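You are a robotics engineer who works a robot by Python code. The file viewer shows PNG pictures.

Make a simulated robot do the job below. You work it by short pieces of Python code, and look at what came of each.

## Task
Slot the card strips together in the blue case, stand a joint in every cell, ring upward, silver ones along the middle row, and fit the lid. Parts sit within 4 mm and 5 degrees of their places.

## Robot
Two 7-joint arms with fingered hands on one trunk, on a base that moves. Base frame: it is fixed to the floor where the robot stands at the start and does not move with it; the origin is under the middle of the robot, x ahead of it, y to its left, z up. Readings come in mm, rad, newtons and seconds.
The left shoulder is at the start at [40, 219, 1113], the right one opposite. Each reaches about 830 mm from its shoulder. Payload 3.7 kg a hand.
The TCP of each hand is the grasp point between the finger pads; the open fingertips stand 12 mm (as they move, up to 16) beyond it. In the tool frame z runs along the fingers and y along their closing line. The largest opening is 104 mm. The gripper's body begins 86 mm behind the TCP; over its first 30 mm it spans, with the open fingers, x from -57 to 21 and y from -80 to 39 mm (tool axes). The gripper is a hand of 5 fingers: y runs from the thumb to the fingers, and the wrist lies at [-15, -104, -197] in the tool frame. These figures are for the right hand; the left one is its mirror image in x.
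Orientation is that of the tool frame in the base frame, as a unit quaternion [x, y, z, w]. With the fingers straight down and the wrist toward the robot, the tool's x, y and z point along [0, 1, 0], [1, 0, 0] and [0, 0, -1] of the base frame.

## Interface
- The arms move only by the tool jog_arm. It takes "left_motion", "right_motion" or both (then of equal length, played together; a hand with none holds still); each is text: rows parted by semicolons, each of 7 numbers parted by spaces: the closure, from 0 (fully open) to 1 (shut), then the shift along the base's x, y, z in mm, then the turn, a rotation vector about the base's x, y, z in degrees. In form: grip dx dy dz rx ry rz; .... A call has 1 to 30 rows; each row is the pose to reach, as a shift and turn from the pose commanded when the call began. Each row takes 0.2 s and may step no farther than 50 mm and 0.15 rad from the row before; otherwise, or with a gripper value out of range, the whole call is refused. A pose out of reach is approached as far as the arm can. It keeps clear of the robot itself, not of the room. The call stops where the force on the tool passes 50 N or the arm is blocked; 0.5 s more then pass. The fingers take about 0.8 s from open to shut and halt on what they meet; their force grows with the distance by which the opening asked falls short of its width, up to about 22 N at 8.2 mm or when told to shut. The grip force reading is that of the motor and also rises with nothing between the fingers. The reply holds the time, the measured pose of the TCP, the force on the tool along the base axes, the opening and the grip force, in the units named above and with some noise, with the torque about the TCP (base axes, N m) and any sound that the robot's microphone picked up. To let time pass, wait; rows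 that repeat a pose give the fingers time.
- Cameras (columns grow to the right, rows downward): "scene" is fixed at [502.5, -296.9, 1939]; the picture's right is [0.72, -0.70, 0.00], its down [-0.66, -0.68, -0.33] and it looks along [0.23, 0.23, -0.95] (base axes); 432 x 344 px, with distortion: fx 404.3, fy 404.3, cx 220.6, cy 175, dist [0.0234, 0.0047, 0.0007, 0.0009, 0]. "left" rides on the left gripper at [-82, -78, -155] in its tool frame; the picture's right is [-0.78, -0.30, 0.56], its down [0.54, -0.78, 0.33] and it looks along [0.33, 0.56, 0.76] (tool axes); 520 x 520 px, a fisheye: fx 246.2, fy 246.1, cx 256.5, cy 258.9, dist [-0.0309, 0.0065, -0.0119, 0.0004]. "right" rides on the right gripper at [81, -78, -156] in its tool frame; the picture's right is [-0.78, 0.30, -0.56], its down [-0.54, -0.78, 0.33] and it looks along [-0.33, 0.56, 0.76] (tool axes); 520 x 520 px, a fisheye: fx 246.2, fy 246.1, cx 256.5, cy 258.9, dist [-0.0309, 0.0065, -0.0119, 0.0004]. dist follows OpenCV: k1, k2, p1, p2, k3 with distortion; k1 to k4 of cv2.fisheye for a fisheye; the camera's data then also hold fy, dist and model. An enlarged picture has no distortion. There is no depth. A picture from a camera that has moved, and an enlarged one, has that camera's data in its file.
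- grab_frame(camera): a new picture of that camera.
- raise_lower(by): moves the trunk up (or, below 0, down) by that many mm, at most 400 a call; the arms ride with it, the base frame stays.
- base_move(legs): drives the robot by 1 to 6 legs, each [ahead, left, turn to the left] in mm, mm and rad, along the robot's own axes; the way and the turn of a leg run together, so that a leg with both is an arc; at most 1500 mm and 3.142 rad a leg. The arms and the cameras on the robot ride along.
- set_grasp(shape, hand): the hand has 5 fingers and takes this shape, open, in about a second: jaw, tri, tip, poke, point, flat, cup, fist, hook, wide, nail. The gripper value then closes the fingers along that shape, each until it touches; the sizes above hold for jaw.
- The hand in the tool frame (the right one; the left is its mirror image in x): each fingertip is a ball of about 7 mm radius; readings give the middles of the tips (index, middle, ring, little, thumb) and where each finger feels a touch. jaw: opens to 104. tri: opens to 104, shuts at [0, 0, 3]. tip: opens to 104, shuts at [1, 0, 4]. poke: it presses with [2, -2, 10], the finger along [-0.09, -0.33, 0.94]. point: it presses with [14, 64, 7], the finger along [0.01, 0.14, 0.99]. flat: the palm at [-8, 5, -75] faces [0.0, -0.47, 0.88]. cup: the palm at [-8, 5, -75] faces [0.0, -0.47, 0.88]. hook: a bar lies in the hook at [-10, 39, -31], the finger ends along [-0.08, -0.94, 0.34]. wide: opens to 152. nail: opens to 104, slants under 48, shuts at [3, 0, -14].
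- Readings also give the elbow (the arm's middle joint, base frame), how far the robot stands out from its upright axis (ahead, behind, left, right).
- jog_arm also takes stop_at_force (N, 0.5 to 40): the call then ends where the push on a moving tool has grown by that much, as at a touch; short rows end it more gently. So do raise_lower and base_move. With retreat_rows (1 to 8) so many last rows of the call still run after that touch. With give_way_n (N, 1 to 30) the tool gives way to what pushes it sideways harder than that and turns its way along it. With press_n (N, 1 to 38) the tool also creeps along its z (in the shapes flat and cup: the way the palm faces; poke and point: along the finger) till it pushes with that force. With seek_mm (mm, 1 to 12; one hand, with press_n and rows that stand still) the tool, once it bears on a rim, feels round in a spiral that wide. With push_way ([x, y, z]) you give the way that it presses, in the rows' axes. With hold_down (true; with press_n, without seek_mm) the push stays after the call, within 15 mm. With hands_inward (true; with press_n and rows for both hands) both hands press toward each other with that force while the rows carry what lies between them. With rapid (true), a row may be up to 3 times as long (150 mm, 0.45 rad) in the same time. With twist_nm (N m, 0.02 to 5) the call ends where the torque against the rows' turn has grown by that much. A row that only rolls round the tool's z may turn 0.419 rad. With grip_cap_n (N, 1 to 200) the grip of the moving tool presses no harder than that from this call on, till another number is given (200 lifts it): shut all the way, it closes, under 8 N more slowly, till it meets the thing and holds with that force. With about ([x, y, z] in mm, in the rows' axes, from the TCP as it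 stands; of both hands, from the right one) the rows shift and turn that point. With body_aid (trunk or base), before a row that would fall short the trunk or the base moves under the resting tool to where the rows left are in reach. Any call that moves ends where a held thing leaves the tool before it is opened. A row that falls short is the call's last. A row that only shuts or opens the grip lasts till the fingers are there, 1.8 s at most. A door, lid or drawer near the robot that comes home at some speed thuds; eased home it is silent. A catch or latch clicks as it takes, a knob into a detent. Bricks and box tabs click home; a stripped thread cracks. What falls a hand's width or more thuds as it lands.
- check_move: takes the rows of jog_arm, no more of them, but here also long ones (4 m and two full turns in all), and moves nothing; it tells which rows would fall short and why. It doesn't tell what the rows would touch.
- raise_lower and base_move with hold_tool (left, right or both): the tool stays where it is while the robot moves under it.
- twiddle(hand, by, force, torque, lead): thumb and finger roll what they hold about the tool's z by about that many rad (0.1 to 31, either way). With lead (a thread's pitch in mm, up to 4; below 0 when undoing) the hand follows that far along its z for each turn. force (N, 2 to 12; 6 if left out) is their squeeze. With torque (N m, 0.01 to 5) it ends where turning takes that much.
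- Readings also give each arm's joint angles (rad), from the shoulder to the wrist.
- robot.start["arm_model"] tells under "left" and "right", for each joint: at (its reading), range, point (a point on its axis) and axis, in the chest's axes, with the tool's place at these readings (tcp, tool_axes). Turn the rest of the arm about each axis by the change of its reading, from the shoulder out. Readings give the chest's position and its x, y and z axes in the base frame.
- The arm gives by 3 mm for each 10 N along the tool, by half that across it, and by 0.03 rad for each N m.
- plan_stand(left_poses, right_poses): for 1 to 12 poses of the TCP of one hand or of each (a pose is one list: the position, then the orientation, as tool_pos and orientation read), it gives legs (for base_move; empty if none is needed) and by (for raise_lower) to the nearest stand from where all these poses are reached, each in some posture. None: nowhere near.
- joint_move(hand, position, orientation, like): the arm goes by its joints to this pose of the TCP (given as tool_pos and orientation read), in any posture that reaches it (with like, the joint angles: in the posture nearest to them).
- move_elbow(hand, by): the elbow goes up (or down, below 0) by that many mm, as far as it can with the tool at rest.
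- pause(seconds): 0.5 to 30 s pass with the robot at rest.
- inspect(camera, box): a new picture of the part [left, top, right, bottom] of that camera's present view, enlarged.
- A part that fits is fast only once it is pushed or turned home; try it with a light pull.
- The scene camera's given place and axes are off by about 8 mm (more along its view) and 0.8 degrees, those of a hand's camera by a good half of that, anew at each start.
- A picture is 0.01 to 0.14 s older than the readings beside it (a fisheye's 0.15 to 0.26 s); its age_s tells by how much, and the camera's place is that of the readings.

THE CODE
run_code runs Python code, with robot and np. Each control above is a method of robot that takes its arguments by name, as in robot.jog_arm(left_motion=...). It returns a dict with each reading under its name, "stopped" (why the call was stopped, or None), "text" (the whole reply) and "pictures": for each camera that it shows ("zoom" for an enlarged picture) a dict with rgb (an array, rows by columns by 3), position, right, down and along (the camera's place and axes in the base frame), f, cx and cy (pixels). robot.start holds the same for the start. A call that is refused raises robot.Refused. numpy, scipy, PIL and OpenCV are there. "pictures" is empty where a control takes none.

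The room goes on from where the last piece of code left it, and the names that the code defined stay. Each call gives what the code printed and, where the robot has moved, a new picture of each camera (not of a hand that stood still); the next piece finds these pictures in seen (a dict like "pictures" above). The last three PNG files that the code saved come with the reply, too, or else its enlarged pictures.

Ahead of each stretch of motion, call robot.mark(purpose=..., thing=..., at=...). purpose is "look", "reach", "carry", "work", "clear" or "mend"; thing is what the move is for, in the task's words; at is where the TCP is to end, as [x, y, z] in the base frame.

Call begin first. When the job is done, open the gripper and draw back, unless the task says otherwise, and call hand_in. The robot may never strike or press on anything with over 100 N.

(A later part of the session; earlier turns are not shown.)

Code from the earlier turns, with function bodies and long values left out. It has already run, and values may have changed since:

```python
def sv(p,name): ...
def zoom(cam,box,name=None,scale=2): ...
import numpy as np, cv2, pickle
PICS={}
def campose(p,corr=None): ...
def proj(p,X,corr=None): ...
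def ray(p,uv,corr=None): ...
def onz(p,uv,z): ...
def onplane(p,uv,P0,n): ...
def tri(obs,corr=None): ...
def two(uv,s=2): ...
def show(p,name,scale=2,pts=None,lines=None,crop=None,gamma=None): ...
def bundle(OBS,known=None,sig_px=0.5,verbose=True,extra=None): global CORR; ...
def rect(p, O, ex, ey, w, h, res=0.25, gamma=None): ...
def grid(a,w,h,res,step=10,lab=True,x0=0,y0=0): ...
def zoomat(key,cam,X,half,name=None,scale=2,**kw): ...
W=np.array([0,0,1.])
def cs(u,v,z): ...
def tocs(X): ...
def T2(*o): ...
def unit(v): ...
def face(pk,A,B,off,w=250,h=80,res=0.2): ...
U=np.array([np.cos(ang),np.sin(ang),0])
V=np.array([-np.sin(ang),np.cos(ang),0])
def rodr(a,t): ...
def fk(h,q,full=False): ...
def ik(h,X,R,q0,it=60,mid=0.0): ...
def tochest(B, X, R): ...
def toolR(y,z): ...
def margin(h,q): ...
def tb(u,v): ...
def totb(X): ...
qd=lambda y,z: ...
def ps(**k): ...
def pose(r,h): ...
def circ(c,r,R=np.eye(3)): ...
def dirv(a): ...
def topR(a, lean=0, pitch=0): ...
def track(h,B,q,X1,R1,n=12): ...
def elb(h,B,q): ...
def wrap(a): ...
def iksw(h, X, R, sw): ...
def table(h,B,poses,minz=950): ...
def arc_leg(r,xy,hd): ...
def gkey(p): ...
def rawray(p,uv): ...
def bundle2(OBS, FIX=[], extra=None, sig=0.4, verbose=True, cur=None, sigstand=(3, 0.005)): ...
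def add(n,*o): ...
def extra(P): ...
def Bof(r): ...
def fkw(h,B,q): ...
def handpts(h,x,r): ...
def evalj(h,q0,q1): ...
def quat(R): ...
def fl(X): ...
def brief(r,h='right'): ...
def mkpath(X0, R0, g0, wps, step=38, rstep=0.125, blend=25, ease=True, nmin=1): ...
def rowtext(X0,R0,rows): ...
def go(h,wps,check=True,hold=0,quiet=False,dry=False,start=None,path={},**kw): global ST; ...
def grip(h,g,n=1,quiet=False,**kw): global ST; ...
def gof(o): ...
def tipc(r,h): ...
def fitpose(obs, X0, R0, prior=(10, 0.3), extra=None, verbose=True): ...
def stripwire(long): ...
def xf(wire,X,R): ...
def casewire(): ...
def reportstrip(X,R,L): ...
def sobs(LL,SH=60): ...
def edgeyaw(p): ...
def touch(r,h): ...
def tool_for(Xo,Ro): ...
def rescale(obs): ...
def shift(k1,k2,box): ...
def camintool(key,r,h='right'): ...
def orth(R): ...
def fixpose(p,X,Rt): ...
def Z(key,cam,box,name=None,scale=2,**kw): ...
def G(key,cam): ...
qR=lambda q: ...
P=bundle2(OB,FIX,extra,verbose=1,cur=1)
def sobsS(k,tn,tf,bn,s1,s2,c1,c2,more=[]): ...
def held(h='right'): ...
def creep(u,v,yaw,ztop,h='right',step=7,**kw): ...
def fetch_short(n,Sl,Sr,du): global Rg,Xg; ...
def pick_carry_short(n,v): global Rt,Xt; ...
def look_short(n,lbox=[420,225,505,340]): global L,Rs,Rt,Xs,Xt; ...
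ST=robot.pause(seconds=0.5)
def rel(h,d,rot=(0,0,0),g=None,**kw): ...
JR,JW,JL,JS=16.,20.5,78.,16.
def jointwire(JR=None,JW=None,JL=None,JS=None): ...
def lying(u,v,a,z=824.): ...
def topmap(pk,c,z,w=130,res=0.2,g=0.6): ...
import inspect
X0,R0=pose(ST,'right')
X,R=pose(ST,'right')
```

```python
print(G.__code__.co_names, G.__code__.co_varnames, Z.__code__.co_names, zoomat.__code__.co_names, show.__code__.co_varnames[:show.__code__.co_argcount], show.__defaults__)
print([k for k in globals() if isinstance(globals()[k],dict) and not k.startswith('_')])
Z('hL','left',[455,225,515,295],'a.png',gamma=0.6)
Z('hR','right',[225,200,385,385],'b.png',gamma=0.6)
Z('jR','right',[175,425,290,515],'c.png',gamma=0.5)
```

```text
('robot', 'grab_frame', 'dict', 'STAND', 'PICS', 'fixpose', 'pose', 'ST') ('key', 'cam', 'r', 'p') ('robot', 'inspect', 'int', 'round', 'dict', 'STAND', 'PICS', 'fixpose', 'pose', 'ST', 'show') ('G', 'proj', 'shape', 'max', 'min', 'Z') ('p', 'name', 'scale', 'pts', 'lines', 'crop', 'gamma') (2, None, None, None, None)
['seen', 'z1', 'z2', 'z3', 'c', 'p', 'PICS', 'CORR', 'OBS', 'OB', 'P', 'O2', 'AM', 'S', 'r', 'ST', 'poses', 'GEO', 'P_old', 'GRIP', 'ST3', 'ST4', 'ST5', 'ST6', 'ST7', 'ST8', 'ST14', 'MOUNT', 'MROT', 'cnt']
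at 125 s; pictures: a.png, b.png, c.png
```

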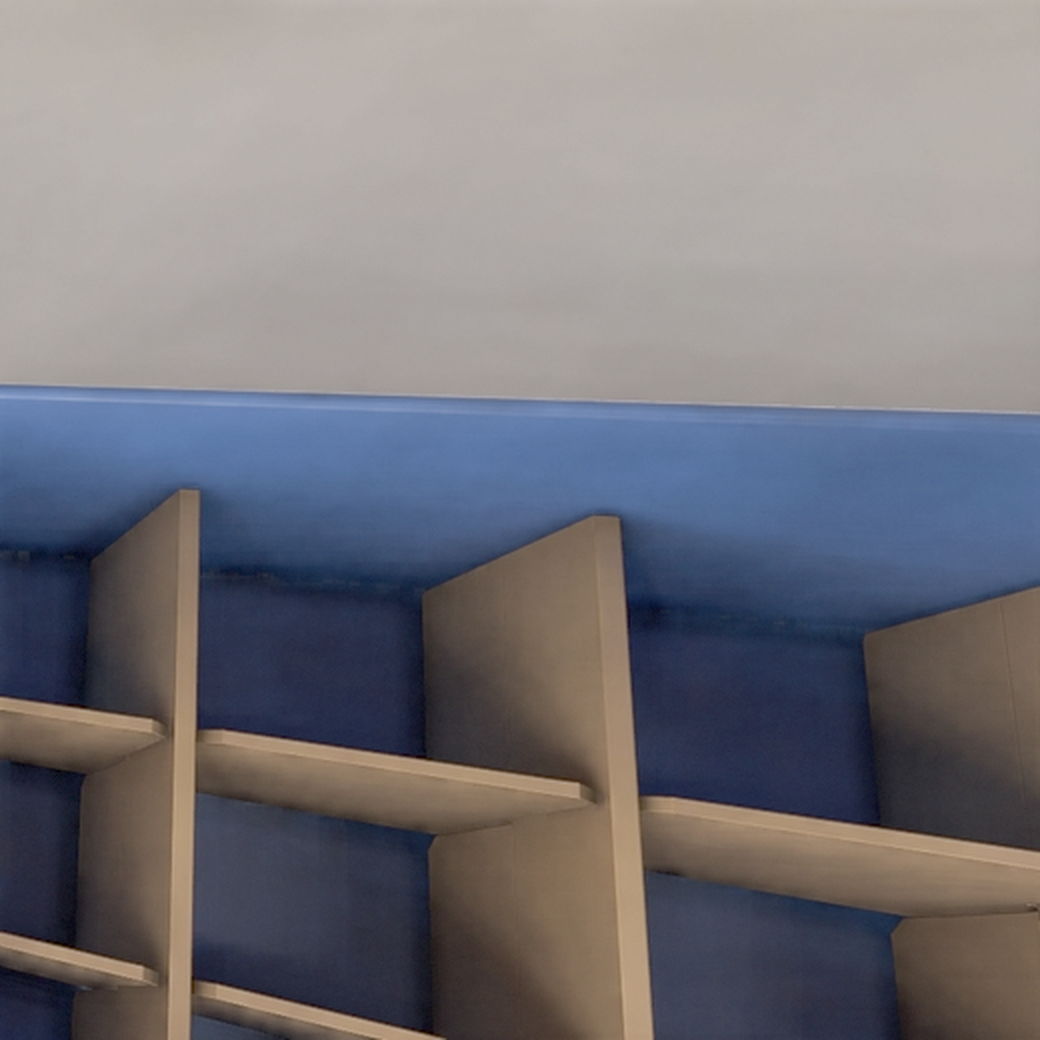

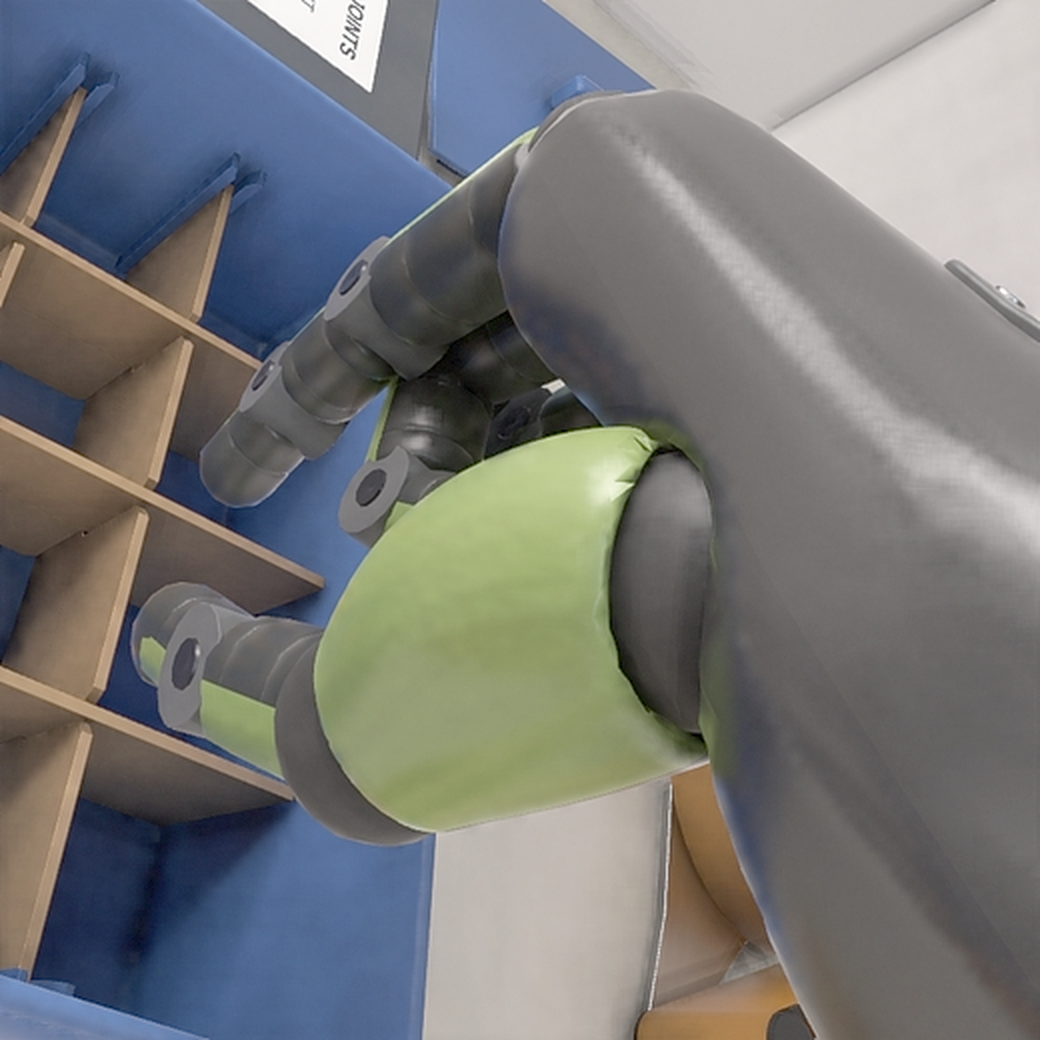

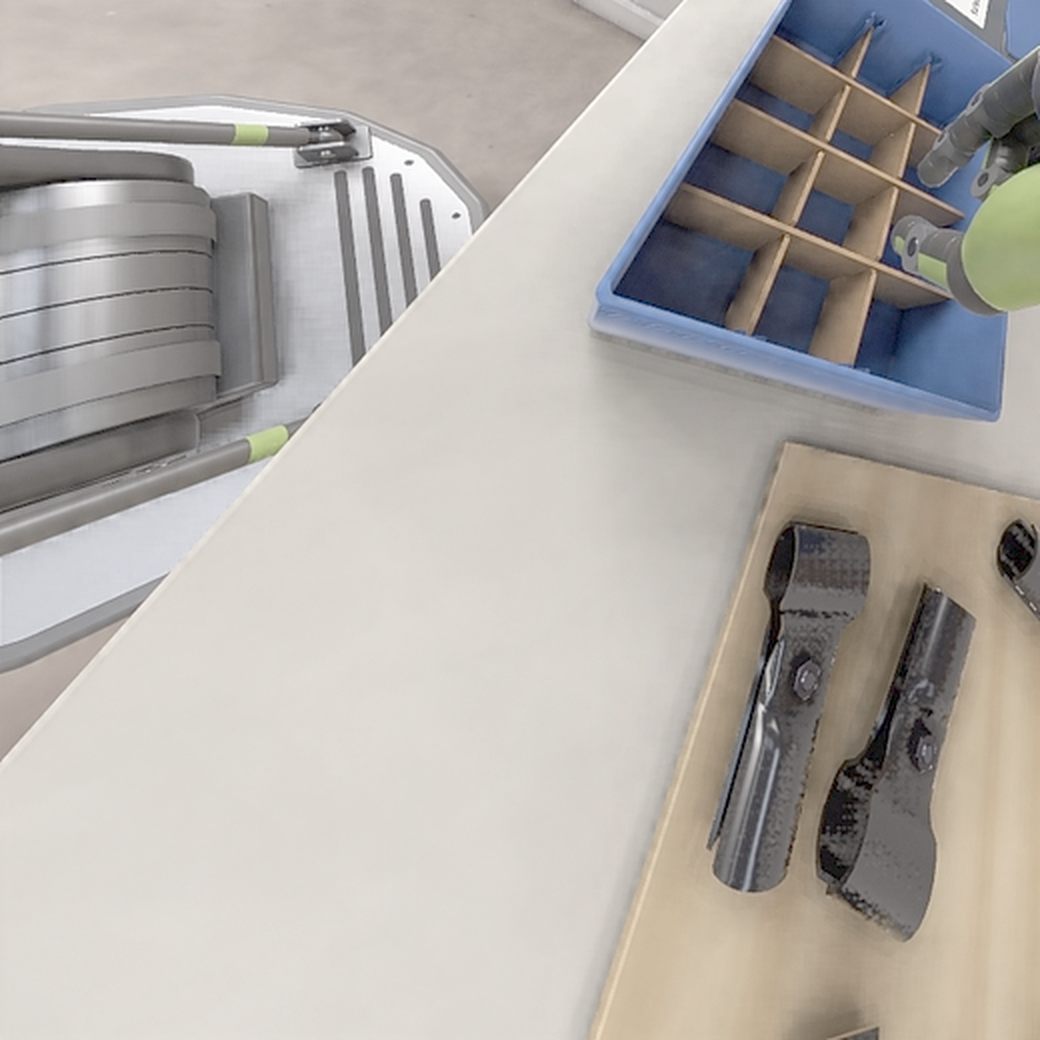

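```python
print(list(PICS.keys()))
X,R=pose(ST,'right')
def tl(pk,uv,x):
    X,R=pose(ST,'right'); Q=onplane(PICS[pk],two(uv),X+R@np.array([x,0,0]),R[:,0]); return np.round(R.T@(Q-X),1)
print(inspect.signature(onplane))
for n,uv,x in [('idx tip',(240,468),0.6),('idx DIP',(262,378),9),('idx PIP',(350,278),11),('mid DIP',(370,490),-1),('ring?',(510,425),-17),('th IP',(185,660),9),('th tip',(175,625),0)]:
    print(n,tl('hR',uv,x))
print(JR,JW,JL,JS)
```

```text
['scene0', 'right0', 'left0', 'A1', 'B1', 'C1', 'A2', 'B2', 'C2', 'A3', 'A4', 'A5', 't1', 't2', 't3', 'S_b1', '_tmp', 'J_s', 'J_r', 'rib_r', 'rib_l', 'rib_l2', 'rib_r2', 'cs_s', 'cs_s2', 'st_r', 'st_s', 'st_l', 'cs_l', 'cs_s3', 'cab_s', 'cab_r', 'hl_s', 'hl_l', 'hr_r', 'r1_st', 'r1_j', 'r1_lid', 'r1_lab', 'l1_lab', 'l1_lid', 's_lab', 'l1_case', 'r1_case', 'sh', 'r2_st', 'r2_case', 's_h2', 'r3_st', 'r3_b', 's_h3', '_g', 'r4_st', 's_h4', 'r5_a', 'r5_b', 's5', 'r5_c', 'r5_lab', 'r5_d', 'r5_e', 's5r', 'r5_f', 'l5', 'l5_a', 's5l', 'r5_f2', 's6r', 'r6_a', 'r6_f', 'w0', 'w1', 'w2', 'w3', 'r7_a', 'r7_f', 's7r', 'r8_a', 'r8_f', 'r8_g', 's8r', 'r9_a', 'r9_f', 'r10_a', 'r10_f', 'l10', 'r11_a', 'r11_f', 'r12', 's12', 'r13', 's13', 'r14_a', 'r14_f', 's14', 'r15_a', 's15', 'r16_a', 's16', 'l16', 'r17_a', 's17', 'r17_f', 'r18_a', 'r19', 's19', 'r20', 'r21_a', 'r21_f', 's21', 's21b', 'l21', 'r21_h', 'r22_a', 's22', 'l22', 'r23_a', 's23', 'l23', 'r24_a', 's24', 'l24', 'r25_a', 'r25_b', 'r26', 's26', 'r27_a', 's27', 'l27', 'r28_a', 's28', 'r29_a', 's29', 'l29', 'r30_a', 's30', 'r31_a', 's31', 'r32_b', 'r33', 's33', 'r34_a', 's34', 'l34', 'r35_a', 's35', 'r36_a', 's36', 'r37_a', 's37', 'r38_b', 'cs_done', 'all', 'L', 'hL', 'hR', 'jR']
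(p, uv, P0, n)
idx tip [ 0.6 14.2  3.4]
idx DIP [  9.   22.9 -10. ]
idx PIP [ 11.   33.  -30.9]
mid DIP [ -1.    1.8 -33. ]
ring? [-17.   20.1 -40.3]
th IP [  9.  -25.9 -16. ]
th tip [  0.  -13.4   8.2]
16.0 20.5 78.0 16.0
at 125 s; pictures: none, as the robot has not moved
```

```python
from PIL import Image
JR,JW,JL,JS=15.5,20,76.5,16
JP={1:(709,-284,88),2:(764,-363,-107),3:(908,-302,-28),4:(959,-311,-169),5:(761,-420,86),6:(809.5,-513.7,-94),7:(885,-455,73),8:(1013,-418,84),9:(925,-602,-171),10:(815,-632,178),11:(761,-555,88),12:(702,-553,88)}
def pp(k):
    return P[k] if k in P else PICS[k]
for j,(u,v,a) in JP.items():
    Xc=tb(u,v)+824*W-30*dirv(a); out=[]
    for k,p in PICS.items():
        if k.startswith('_'): continue
        h,w=p['rgb'].shape[:2]
        d=Xc-np.array(p['position'])
        if d@np.array(p['along'])<20: continue
        try: uv=proj(p,np.array([Xc,Xc+U*10,Xc+V*10]))
        except Exception as e: continue
        if 30<uv[0][0]<w-30 and 30<uv[0][1]<h-30:
            s=min(np.linalg.norm(uv[1]-uv[0]),np.linalg.norm(uv[2]-uv[0]))/10
            out.append((round(s,2),k))
    print(j,sorted(out)[::-1][:9])
print(list(P.keys()))
```

```text
1 [(np.float64(2.43), 'r7_f'), (np.float64(2.37), 'r6_f'), (np.float64(2.36), 'r5_f2'), (np.float64(2.36), 'r5_f'), (np.float64(1.58), 'r11_f'), (np.float64(1.52), 'r14_f'), (np.float64(1.47), 'r10_f'), (np.float64(1.4), 'r9_f'), (np.float64(1.36), 'r8_f')]
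2 [(np.float64(1.47), 'r11_f'), (np.float64(1.35), 'r10_f'), (np.float64(1.29), 'r9_f'), (np.float64(1.26), 'r8_f'), (np.float64(1.08), 's_h2'), (np.float64(0.84), 'jR'), (np.float64(0.77), 'r1_case'), (np.float64(0.65), 'r1_j'), (np.float64(0.59), 'w3')]
3 [(np.float64(0.61), 'w3'), (np.float64(0.61), 'w2'), (np.float64(0.61), 'w1'), (np.float64(0.61), 'w0'), (np.float64(0.55), 'S_b1'), (np.float64(0.48), 'r1_j'), (np.float64(0.45), 't2'), (np.float64(0.45), 'all'), (np.float64(0.32), 'left0')]
4 [(np.float64(1.73), 'r26'), (np.float64(1.45), 'r19'), (np.float64(0.87), 'B1'), (np.float64(0.73), 'r3_st'), (np.float64(0.61), 'r4_st'), (np.float64(0.52), 'S_b1'), (np.float64(0.51), 'w3'), (np.float64(0.51), 'w2'), (np.float64(0.51), 'w1')]
5 [(np.float64(2.62), 'J_r'), (np.float64(1.93), 'J_s'), (np.float64(1.81), 'r7_f'), (np.float64(1.76), 'r6_f'), (np.float64(1.76), 'r5_f2'), (np.float64(1.76), 'r5_f'), (np.float64(1.71), 'st_l'), (np.float64(1.39), 'r1_st'), (np.float64(1.18), 'r14_f')]
6 [(np.float64(2.37), 'J_r'), (np.float64(1.89), 'J_s'), (np.float64(1.68), 'r7_f'), (np.float64(1.54), 'st_l'), (np.float64(1.53), 'r2_st'), (np.float64(1.5), 'r3_st'), (np.float64(1.29), 'r4_st'), (np.float64(1.29), 'r1_st'), (np.float64(1.14), 'A5')]
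7 [(np.float64(2.15), 'J_r'), (np.float64(1.86), 'r20'), (np.float64(1.85), 'r26'), (np.float64(1.84), 'J_s'), (np.float64(1.7), 's_h3'), (np.float64(1.7), 'r19'), (np.float64(1.38), 'r3_st'), (np.float64(1.36), 'st_r'), (np.float64(1.31), 's13')]
8 [(np.float64(1.86), 'r12'), (np.float64(1.79), 'r13'), (np.float64(1.42), 'r33'), (np.float64(1.36), 'st_s'), (np.float64(1.24), 'r26'), (np.float64(1.23), 's13'), (np.float64(1.21), 'A1'), (np.float64(1.14), 'st_r'), (np.float64(1.13), 'r20')]
9 [(np.float64(1.66), 's_h3'), (np.float64(1.52), 'r3_b'), (np.float64(1.39), 'r3_st'), (np.float64(1.29), 's13'), (np.float64(1.27), 'A1'), (np.float64(1.25), 'st_l'), (np.float64(1.23), 'r4_st'), (np.float64(1.2), 'r2_st'), (np.float64(1.19), 'r33')]
10 [(np.float64(2.41), 'r3_st'), (np.float64(2.32), 'r4_st'), (np.float64(2.11), 'r2_st'), (np.float64(1.74), 'st_l'), (np.float64(1.33), 'r1_st'), (np.float64(1.15), 'A5'), (np.float64(1.11), 'C1'), (np.float64(1.04), 's_h4'), (np.float64(0.73), 'r9_f')]
11 [(np.float64(2.83), 'r4_st'), (np.float64(1.53), 'r1_st'), (np.float64(1.31), 'C1'), (np.float64(1.13), 's_h2'), (np.float64(0.79), 'r1_j'), (np.float64(0.77), 'r9_f'), (np.float64(0.76), 'r8_f'), (np.float64(0.62), 'hr_r'), (np.float64(0.61), 'S_b1')]
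12 [(np.float64(0.91), 'r1_j'), (np.float64(0.77), 'r9_f'), (np.float64(0.76), 'r8_f'), (np.float64(0.68), 'hr_r'), (np.float64(0.63), 'S_b1'), (np.float64(0.56), 'r5_b'), (np.float64(0.51), 'all'), (np.float64(0.4), 't3'), (np.float64(0.36), 'scene0')]
['Lb_l', 'Lb_r', 'S1_l', 'S1_r', 'S2_l', 'S2_r', 'S3_l', 'S3_r', 'Lc_f', 'Lc_n', 'lab_tl', 'lab_tr', 'lab_br', 'board_nl', 'board_fr', 'tab_fr', 'nut1', 'nut2', 'nut3', 'lid_c', 'pl_fl', 'pl_fr', 'pl_nr', 'pl_nl', 'lid_fl', 'lid_nl', 'lid_nr', 'floor_fl', 'Lff_t', 'Lfn_t', 'Lnf_t', 'Lnn_t', 'Rnf_t', 'Rnn_t', 'Rfn_t', 'Rnn_w', 'Rfn_w', 'Rnn_b', 'Rfn_b', 'Lfn_b', 'Lnn_b']
at 125 s; pictures: none, as the robot has not moved
```

```python
def jw(X,R): return [w@R.T+X for w in jointwire()]
def alljw(js=None): return sum([jw(*lying(*JP[j])) for j in (js or JP)],[])
show(PICS['jR'],'a.png',scale=3,crop=None,lines=alljw([1,2]),gamma=0.5)
im=Image.open('a.png'); print(im.size); im.crop((900,700,1560,1480)).save('a.png')
zoomat('sJ1','scene',tb(740,-330)+824*W,26,'b.png',gamma=0.5,lines=alljw([1,2,5]))
zoomat('sJ7','scene',tb(900,-420)+824*W,62,'c.png',gamma=0.6,lines=alljw())
```

```text
(1560, 1560)
at 125 s; pictures: a.png, b.png, c.png
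```

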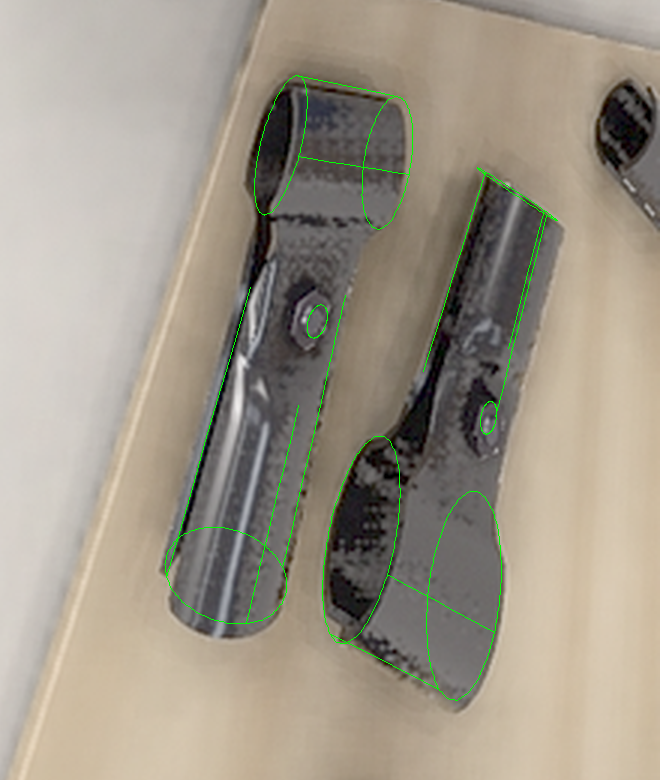

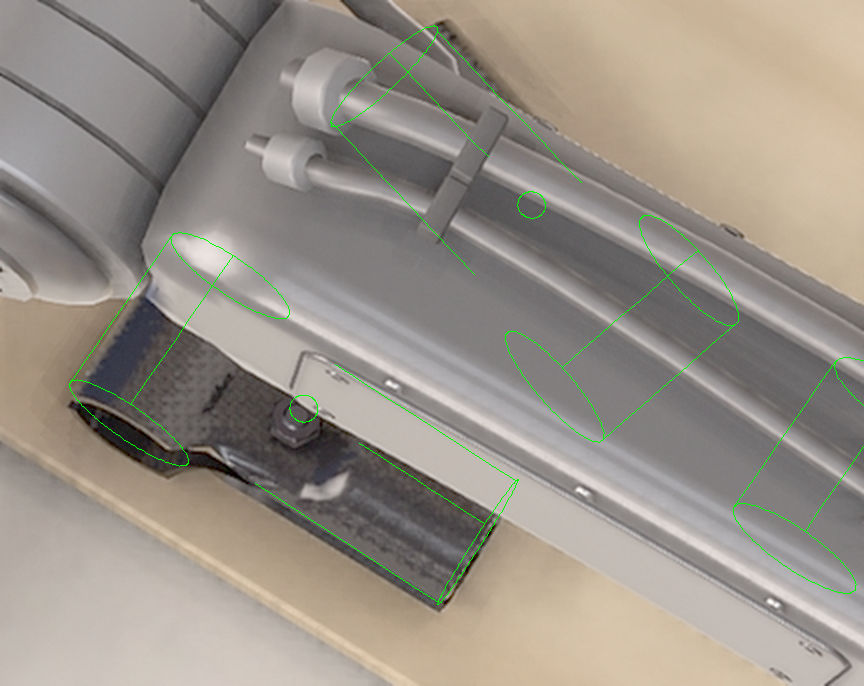

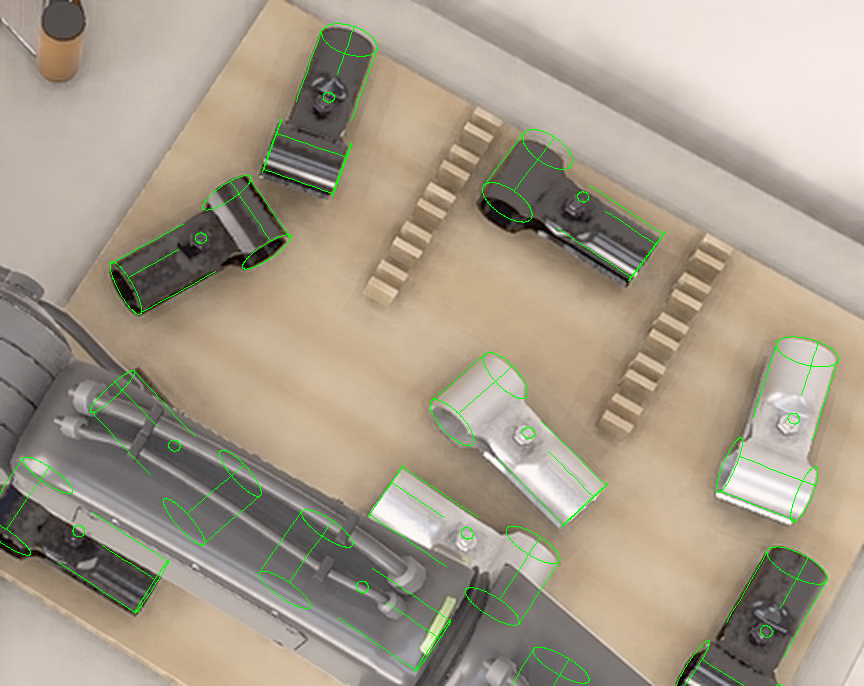

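```python
JP[1]=(707.5,-285.5,88)
Xg=tb(707.5,-285.5)+827.5*W
Rg=topR(-2)
robot.mark(purpose='reach',thing='black joint',at=Xg.tolist())
r=go('right',[(tb(700,-268)+950*W,topR(15),gof(58)),(Xg+40*W,Rg,gof(58))],hold=2)
zoomat('j1a','right',Xg-20*V,55,'a.png',gamma=0.5,lines=alljw([1]))
zoomat('j1s','scene',Xg+30*W,36,'b.png',gamma=0.6,lines=alljw([1,2]))
```

```text
t 128.4 stopped None | tcp uvz [ 708.3 -285.8  868.2] case [  61.2 -189.6] yaw -1.9 z-axis [0.006, 0.002, -1.0] | F [-0.5, 0.4, -0.1] M [0.0, -0.02, -0.02] open 56.4 gf 0.1
   q [1.6, 1.37, -1.81, 2.39, 0.78, -1.58, 1.83] elbow [ 631. -584. 1112.] chest z 1111.7 tips [[0.0, 36.6, 4.2], [-8.6, -4.1, -47.2], [-24.5, -7.3, -55.0], [-37.2, -8.9, -62.5], [0.1, -36.1, 3.3]]
   > left_mean force: [-0.11, -0.12, 0.09]
   > right_mean force: [0.2, -0.3, -0.26]
   > right joints allow a turn about the tool's z of: [1.222, -4.538]
   err [ 0.9 -0.1  0.7] [0.19, -0.31, 0.06] rows 16
at 128 s; pictures: scene, right, a.png, b.png
```

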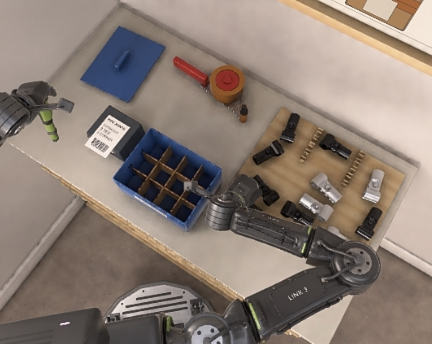

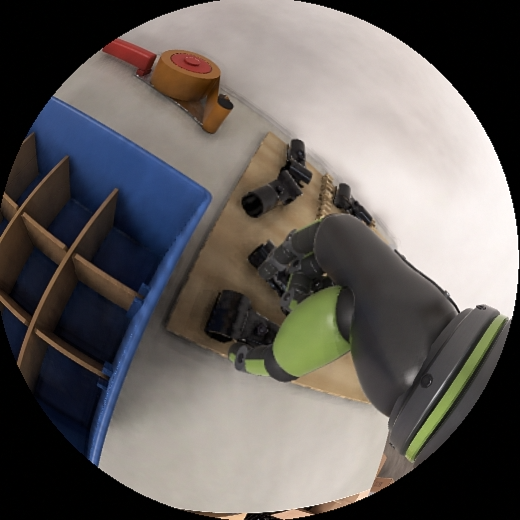

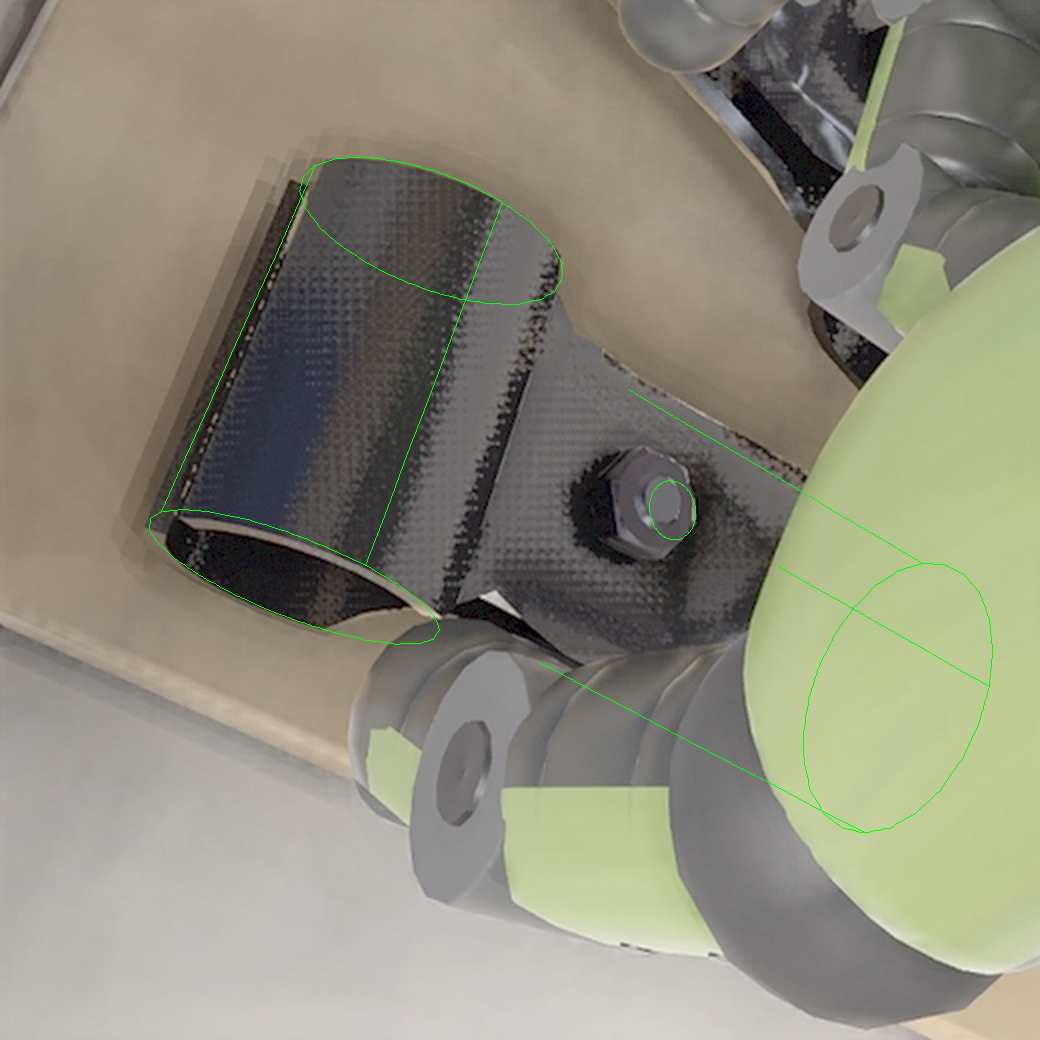

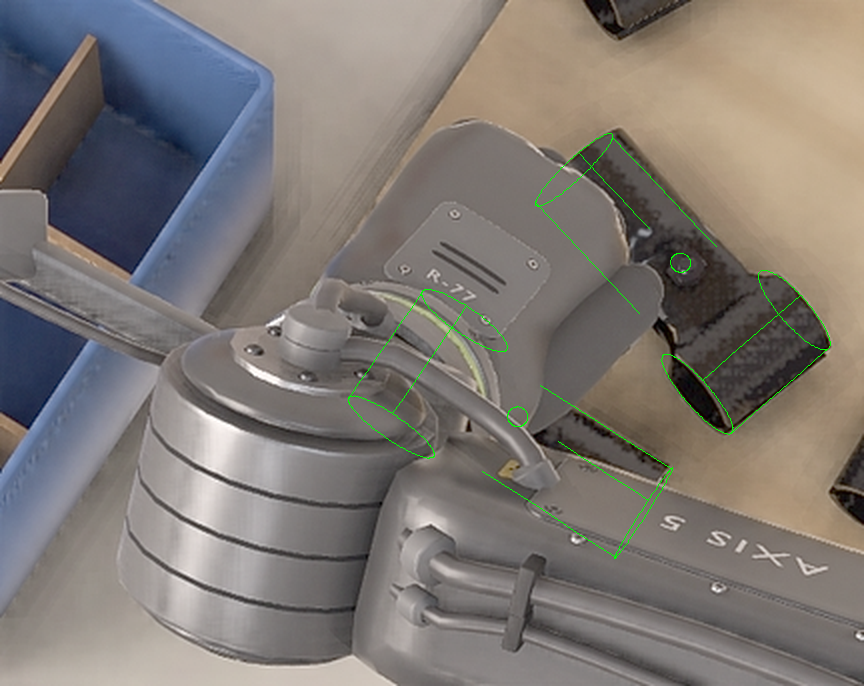

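```python
def uvz(X): return np.round(np.r_[totb(X),X[2]],1)
p=PICS['j1a']
for n,uv,z in [('up near',(180,521),826.5),('up far',(305,190),826.5),('lo near',(166,537),821.5),('lo far',(290,181),821.5),('bolt',(665,503),838),('neck n',(440,615),830),('neck f',(560,278),830)]:
    print(n,uvz(onz(p,two(uv),z)))
zoomat('j1b','right',tb(707.5,-285.5)+824*W,32,'a.png',gamma=0.45)
X,R=pose(ST,'right')
zoomat('j1c','right',X+R@np.array([0,0,-25]),70,'b.png',gamma=0.6)
```

```text
up near [ 687.3 -270.5  826.5]
up far [ 723.8 -269.8  826.5]
lo near [ 686.7 -271.5  821.5]
lo far [ 726.1 -269.5  821.5]
bolt [ 707.1 -315.9  838. ]
neck n [ 688.9 -298.7  830. ]
neck f [ 727.6 -300.2  830. ]
at 128 s; pictures: a.png, b.png
```

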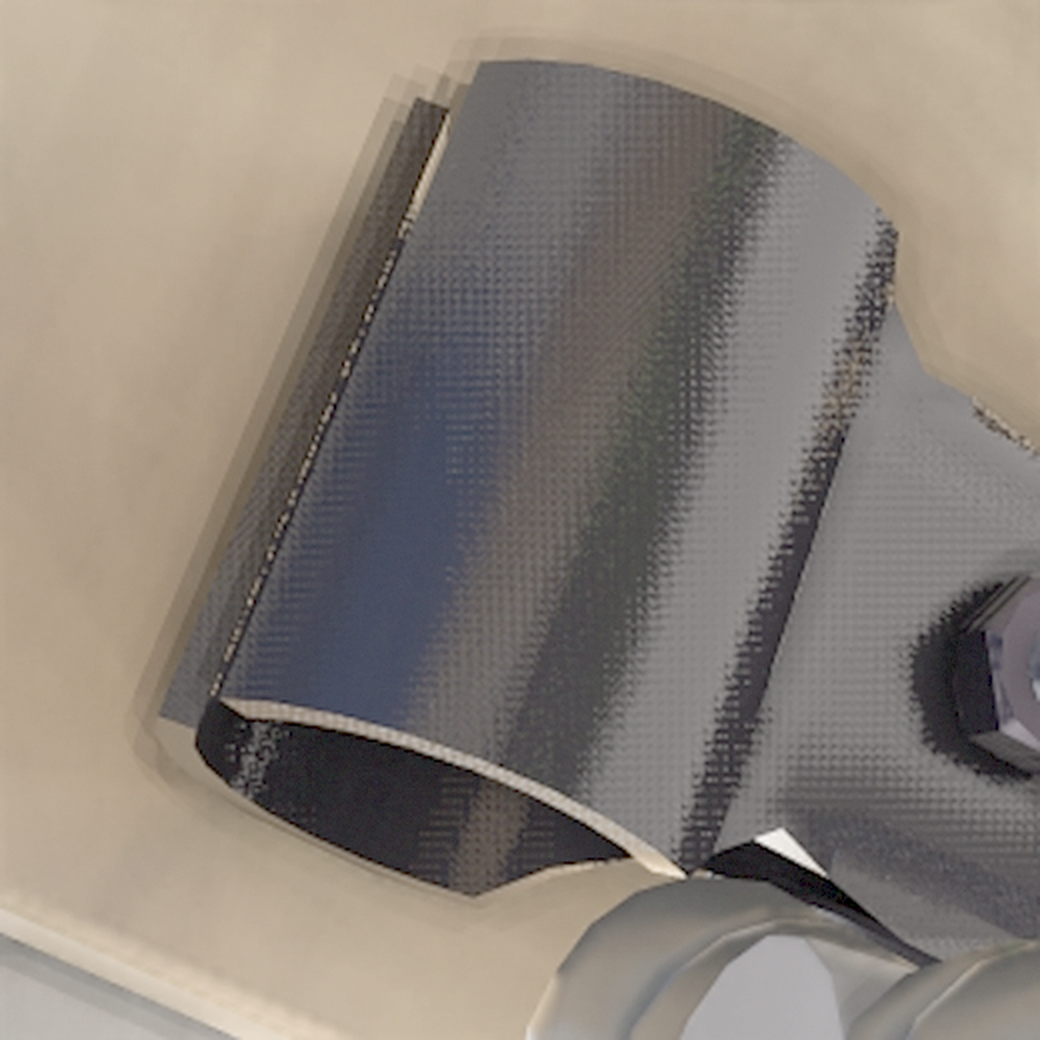

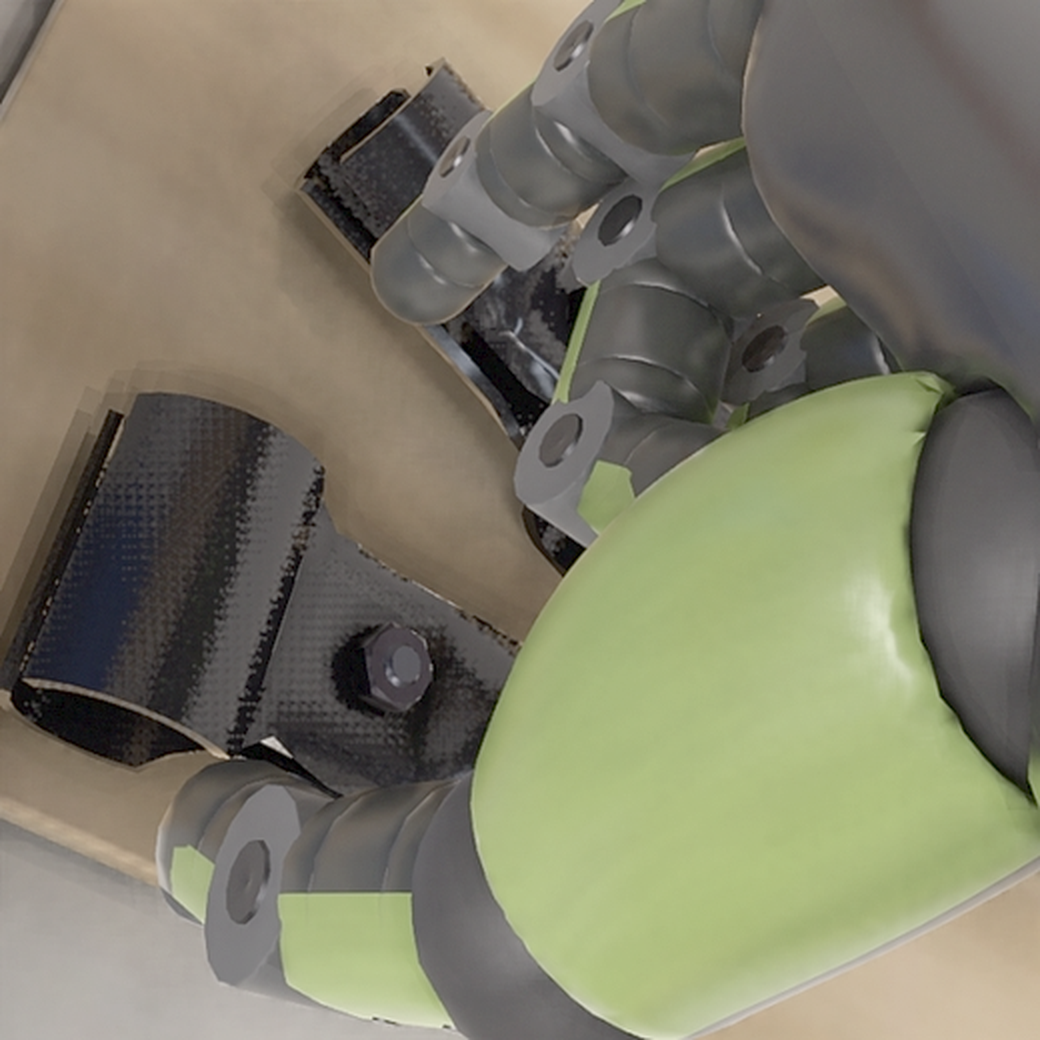

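```python
p=PICS['j1b']
for z in (826,828,830): print(z,uvz(onz(p,two((221,698)),z)),uvz(onz(p,two((480,62)),z)))
for z in (820,822,824): print(z,uvz(onz(p,two((160,716)),z)),uvz(onz(p,two((416,98)),z)))
# near end face outline on the plane u=const
for u0 in (686.5,687.5,688.5):
    print(u0,[uvz(onplane(p,two(uv),tb(u0,-285),U))[1:].tolist() for uv in [(221,698),(400,727),(560,787),(685,872),(196,745),(300,825),(475,895),(160,716)]])
for n,uv,x in [('idx tip',(428,268),0),('idx DIP',(455,157),8),('idx PIP',(573,45),10),('mid DIP',(560,440),-1),('mid PIP',(618,220),-1),('ring PIP',(763,348),-17),('th IP',(248,882),9)]:
    print(n,tl('j1c',uv,x))
X,R=pose(ST,'right'); print(uvz(np.array(p['position'])))
```

```text
826 [ 687.7 -270.6  826. ] [ 728.2 -270.9  826. ]
828 [ 687.2 -269.9  828. ] [ 727.3 -270.2  828. ]
830 [ 686.7 -269.2  830. ] [ 726.4 -269.5  830. ]
820 [ 687.  -269.7  820. ] [ 726.9 -269.9  820. ]
822 [ 686.5 -269.1  822. ] [ 726.  -269.3  822. ]
824 [ 686.  -268.4  824. ] [ 725.1 -268.6  824. ]
686.5 [[-268.9, 830.8], [-275.3, 840.4], [-283.8, 843.1], [-294.4, 838.8], [-272.4, 819.6], [-282.5, 813.0], [-293.5, 815.2], [-269.0, 822.0]]
687.5 [[-270.3, 826.9], [-276.7, 836.8], [-285.4, 839.5], [-296.3, 835.1], [-273.9, 815.5], [-284.1, 808.7], [-295.4, 811.0], [-270.4, 818.0]]
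688.5 [[-271.6, 823.0], [-278.2, 833.1], [-287.1, 835.9], [-298.1, 831.4], [-275.3, 811.4], [-285.7, 804.5], [-297.2, 806.8], [-271.7, 814.0]]
idx tip [ 0.  36.   3.4]
idx DIP [ 8.  42.9 -9.4]
idx PIP [ 10.   47.6 -31.8]
mid DIP [ -1.    2.3 -33. ]
mid PIP [ -1.   29.7 -33. ]
ring PIP [-17.   20.4 -40.9]
th IP [  9.  -44.1 -19.3]
[ 632.2 -202.8 1023.9]
at 128 s; pictures: none, as the robot has not moved
```

```python
JP[1]=(707.5,-285.2,89.5)
robot.mark(purpose='reach',thing='black joint',at=(tb(707.5,-285.2)+827.8*W).tolist())
r=rel('right',-0.8*U+0.5*V-40.4*W,rot=(0,0,1.4),g=gof(54),quiet=True)
r=grip('right',1.0,grip_cap_n=3)
X,R=pose(ST,'right')
zoomat('j1g','right',X+R@np.array([-10,0,0]),62,'a.png',gamma=0.55,lines=alljw([1]))
```

```text
t 131.7 stopped None | tcp uvz [ 708.1 -286.3  828.3] case [  61. -190.] yaw -0.2 z-axis [0.002, 0.001, -1.0] | F [0.4, -0.6, 0.3] M [0.0, -0.04, 0.0] open 37.3 gf 3.3
   q [1.5, 1.35, -1.86, 2.35, 0.66, -1.49, 1.87] elbow [ 638. -583. 1102.] chest z 1111.6 tips [[0.2, 24.5, 4.0], [-8.9, -4.2, -51.3], [-25.3, -7.5, -59.2], [-35.8, -7.6, -64.4], [0.3, -27.1, 2.4]]
   > left_mean force: [-0.07, -0.34, 0.09]
   > right_mean force: [-0.08, -0.04, 0.36]
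   > right_touch: [[0.1, 19.5, 4.5], -, -, -, [-0.5, -20.9, 2.9]]
   > right joints allow a turn about the tool's z of: [1.222, -4.538]
at 132 s; pictures: scene, right, a.png
```

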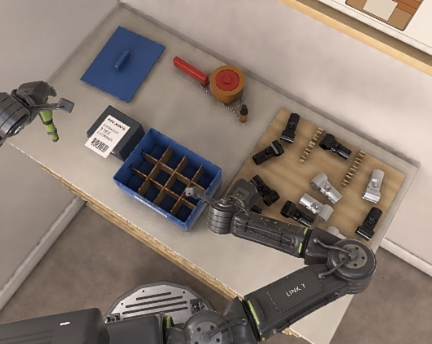

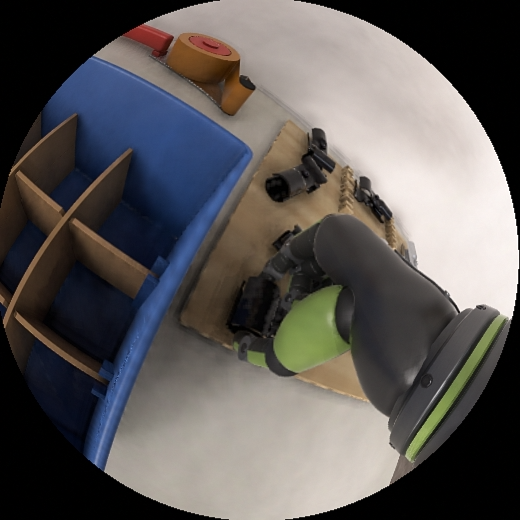

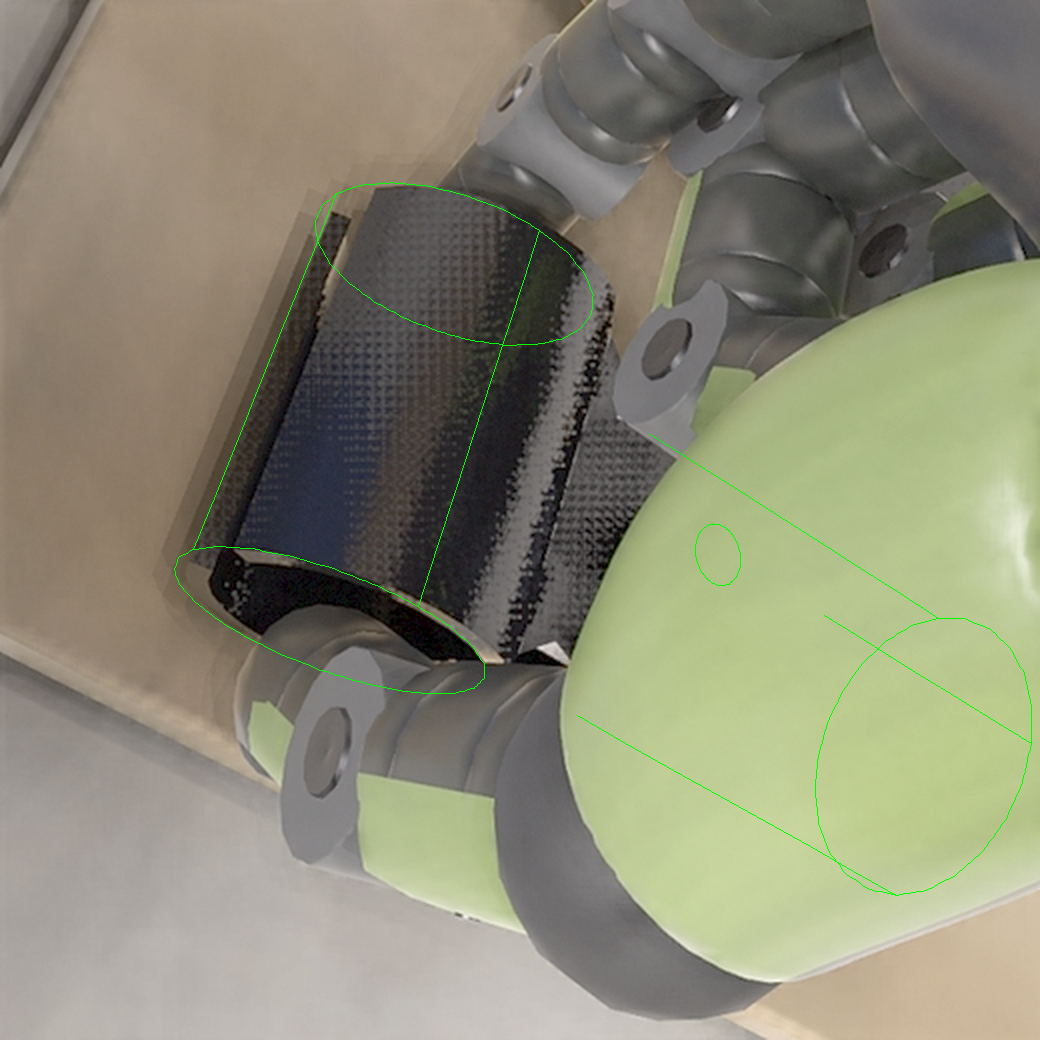

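```python
X0,R0=pose(ST,'right')
Xe=X0-30*V+115*W
robot.mark(purpose='carry',thing='black joint',at=Xe.tolist())
r=go('right',[(X0-10*V+35*W,R0,1.0),(X0-30*V+72*W,R0,1.0),(Xe,R0,1.0)],hold=3,path=dict(step=16))
X,R=pose(ST,'right')
def hang(X,R,th=0,c=(0,-0.7,3.5)):
    # joint hanging; th = swing of socket toward tool -x (deg)
    Rj=R@rodr([0,1,0],-np.radians(th))@np.array([[0,1,0],[0,0,-1],[-1,0,0]]).T
    return X+R@np.array(c),Rj
print(hang(X,np.eye(3))[1])
zoomat('j1h','right',X+R@np.array([-10,0,30]),75,'a.png',gamma=0.55,lines=jw(*hang(X,R)))
zoomat('j1hs','scene',X+R@np.array([-10,0,30]),30,'b.png',gamma=0.55,lines=jw(*hang(X,R)))
```

```text
t 134.2 stopped None | tcp uvz [ 708.1 -315.3  942.5] case [  60.9 -219.1] yaw -0.2 z-axis [0.002, 0.001, -1.0] | F [0.1, -0.3, -0.9] M [0.01, 0.0, 0.0] open 37.1 gf 3.0
   q [1.72, 1.51, -1.6, 2.44, 1.02, -1.68, 1.6] elbow [ 607. -623. 1118.] chest z 1111.6 tips [[0.4, 24.5, 3.3], [-9.6, -4.7, -52.5], [-25.4, -5.9, -61.7], [-36.7, -6.7, -66.2], [0.3, -27.1, 2.4]]
   > left_mean force: [-0.04, -0.15, 0.32]
   > right_mean force: [0.11, 0.29, -1.14]
   > right_touch: [[-0.6, 19.0, 4.0], -, -, -, [0.3, -20.6, 3.3]]
   > right joints allow a turn about the tool's z of: [1.396, -4.363]
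   err [-0.3  0.9 -0.8] [0.0, 0.0, 0.0] rows 12
[[ 0.  0. -1.]
 [ 1.  0.  0.]
 [ 0. -1.  0.]]
at 134 s; pictures: scene, right, a.png, b.png
```

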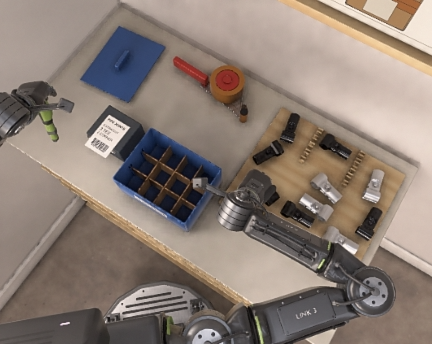

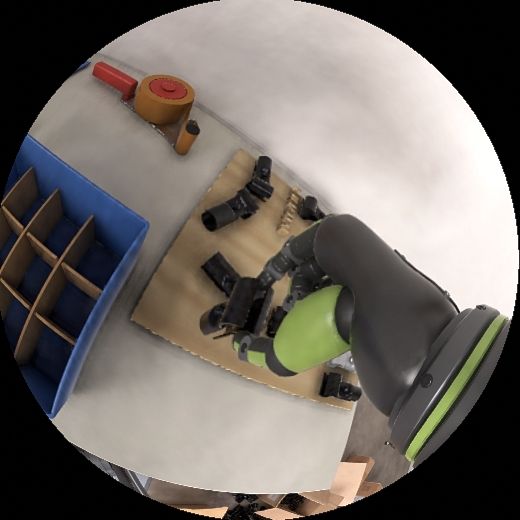

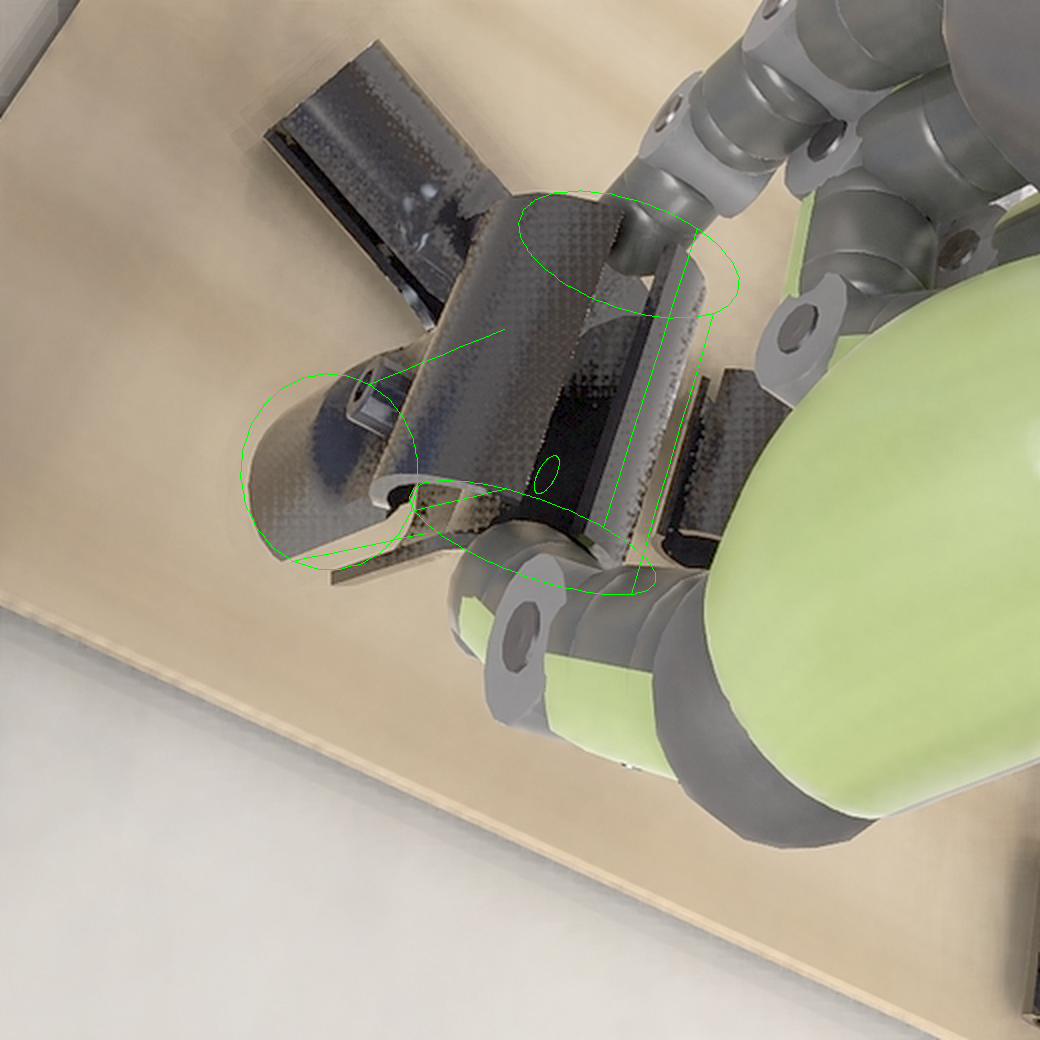

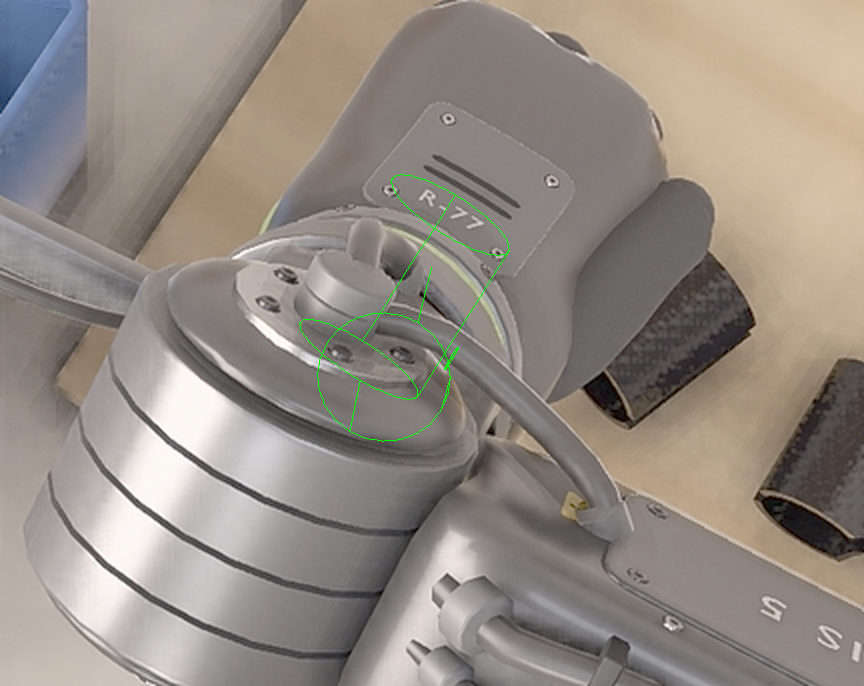

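```python
X,R=pose(ST,'right')
zoomat('j1h2','right',X+R@np.array([2,0,27]),42,'a.png',gamma=0.45)
```

```text
at 134 s; pictures: a.png
```

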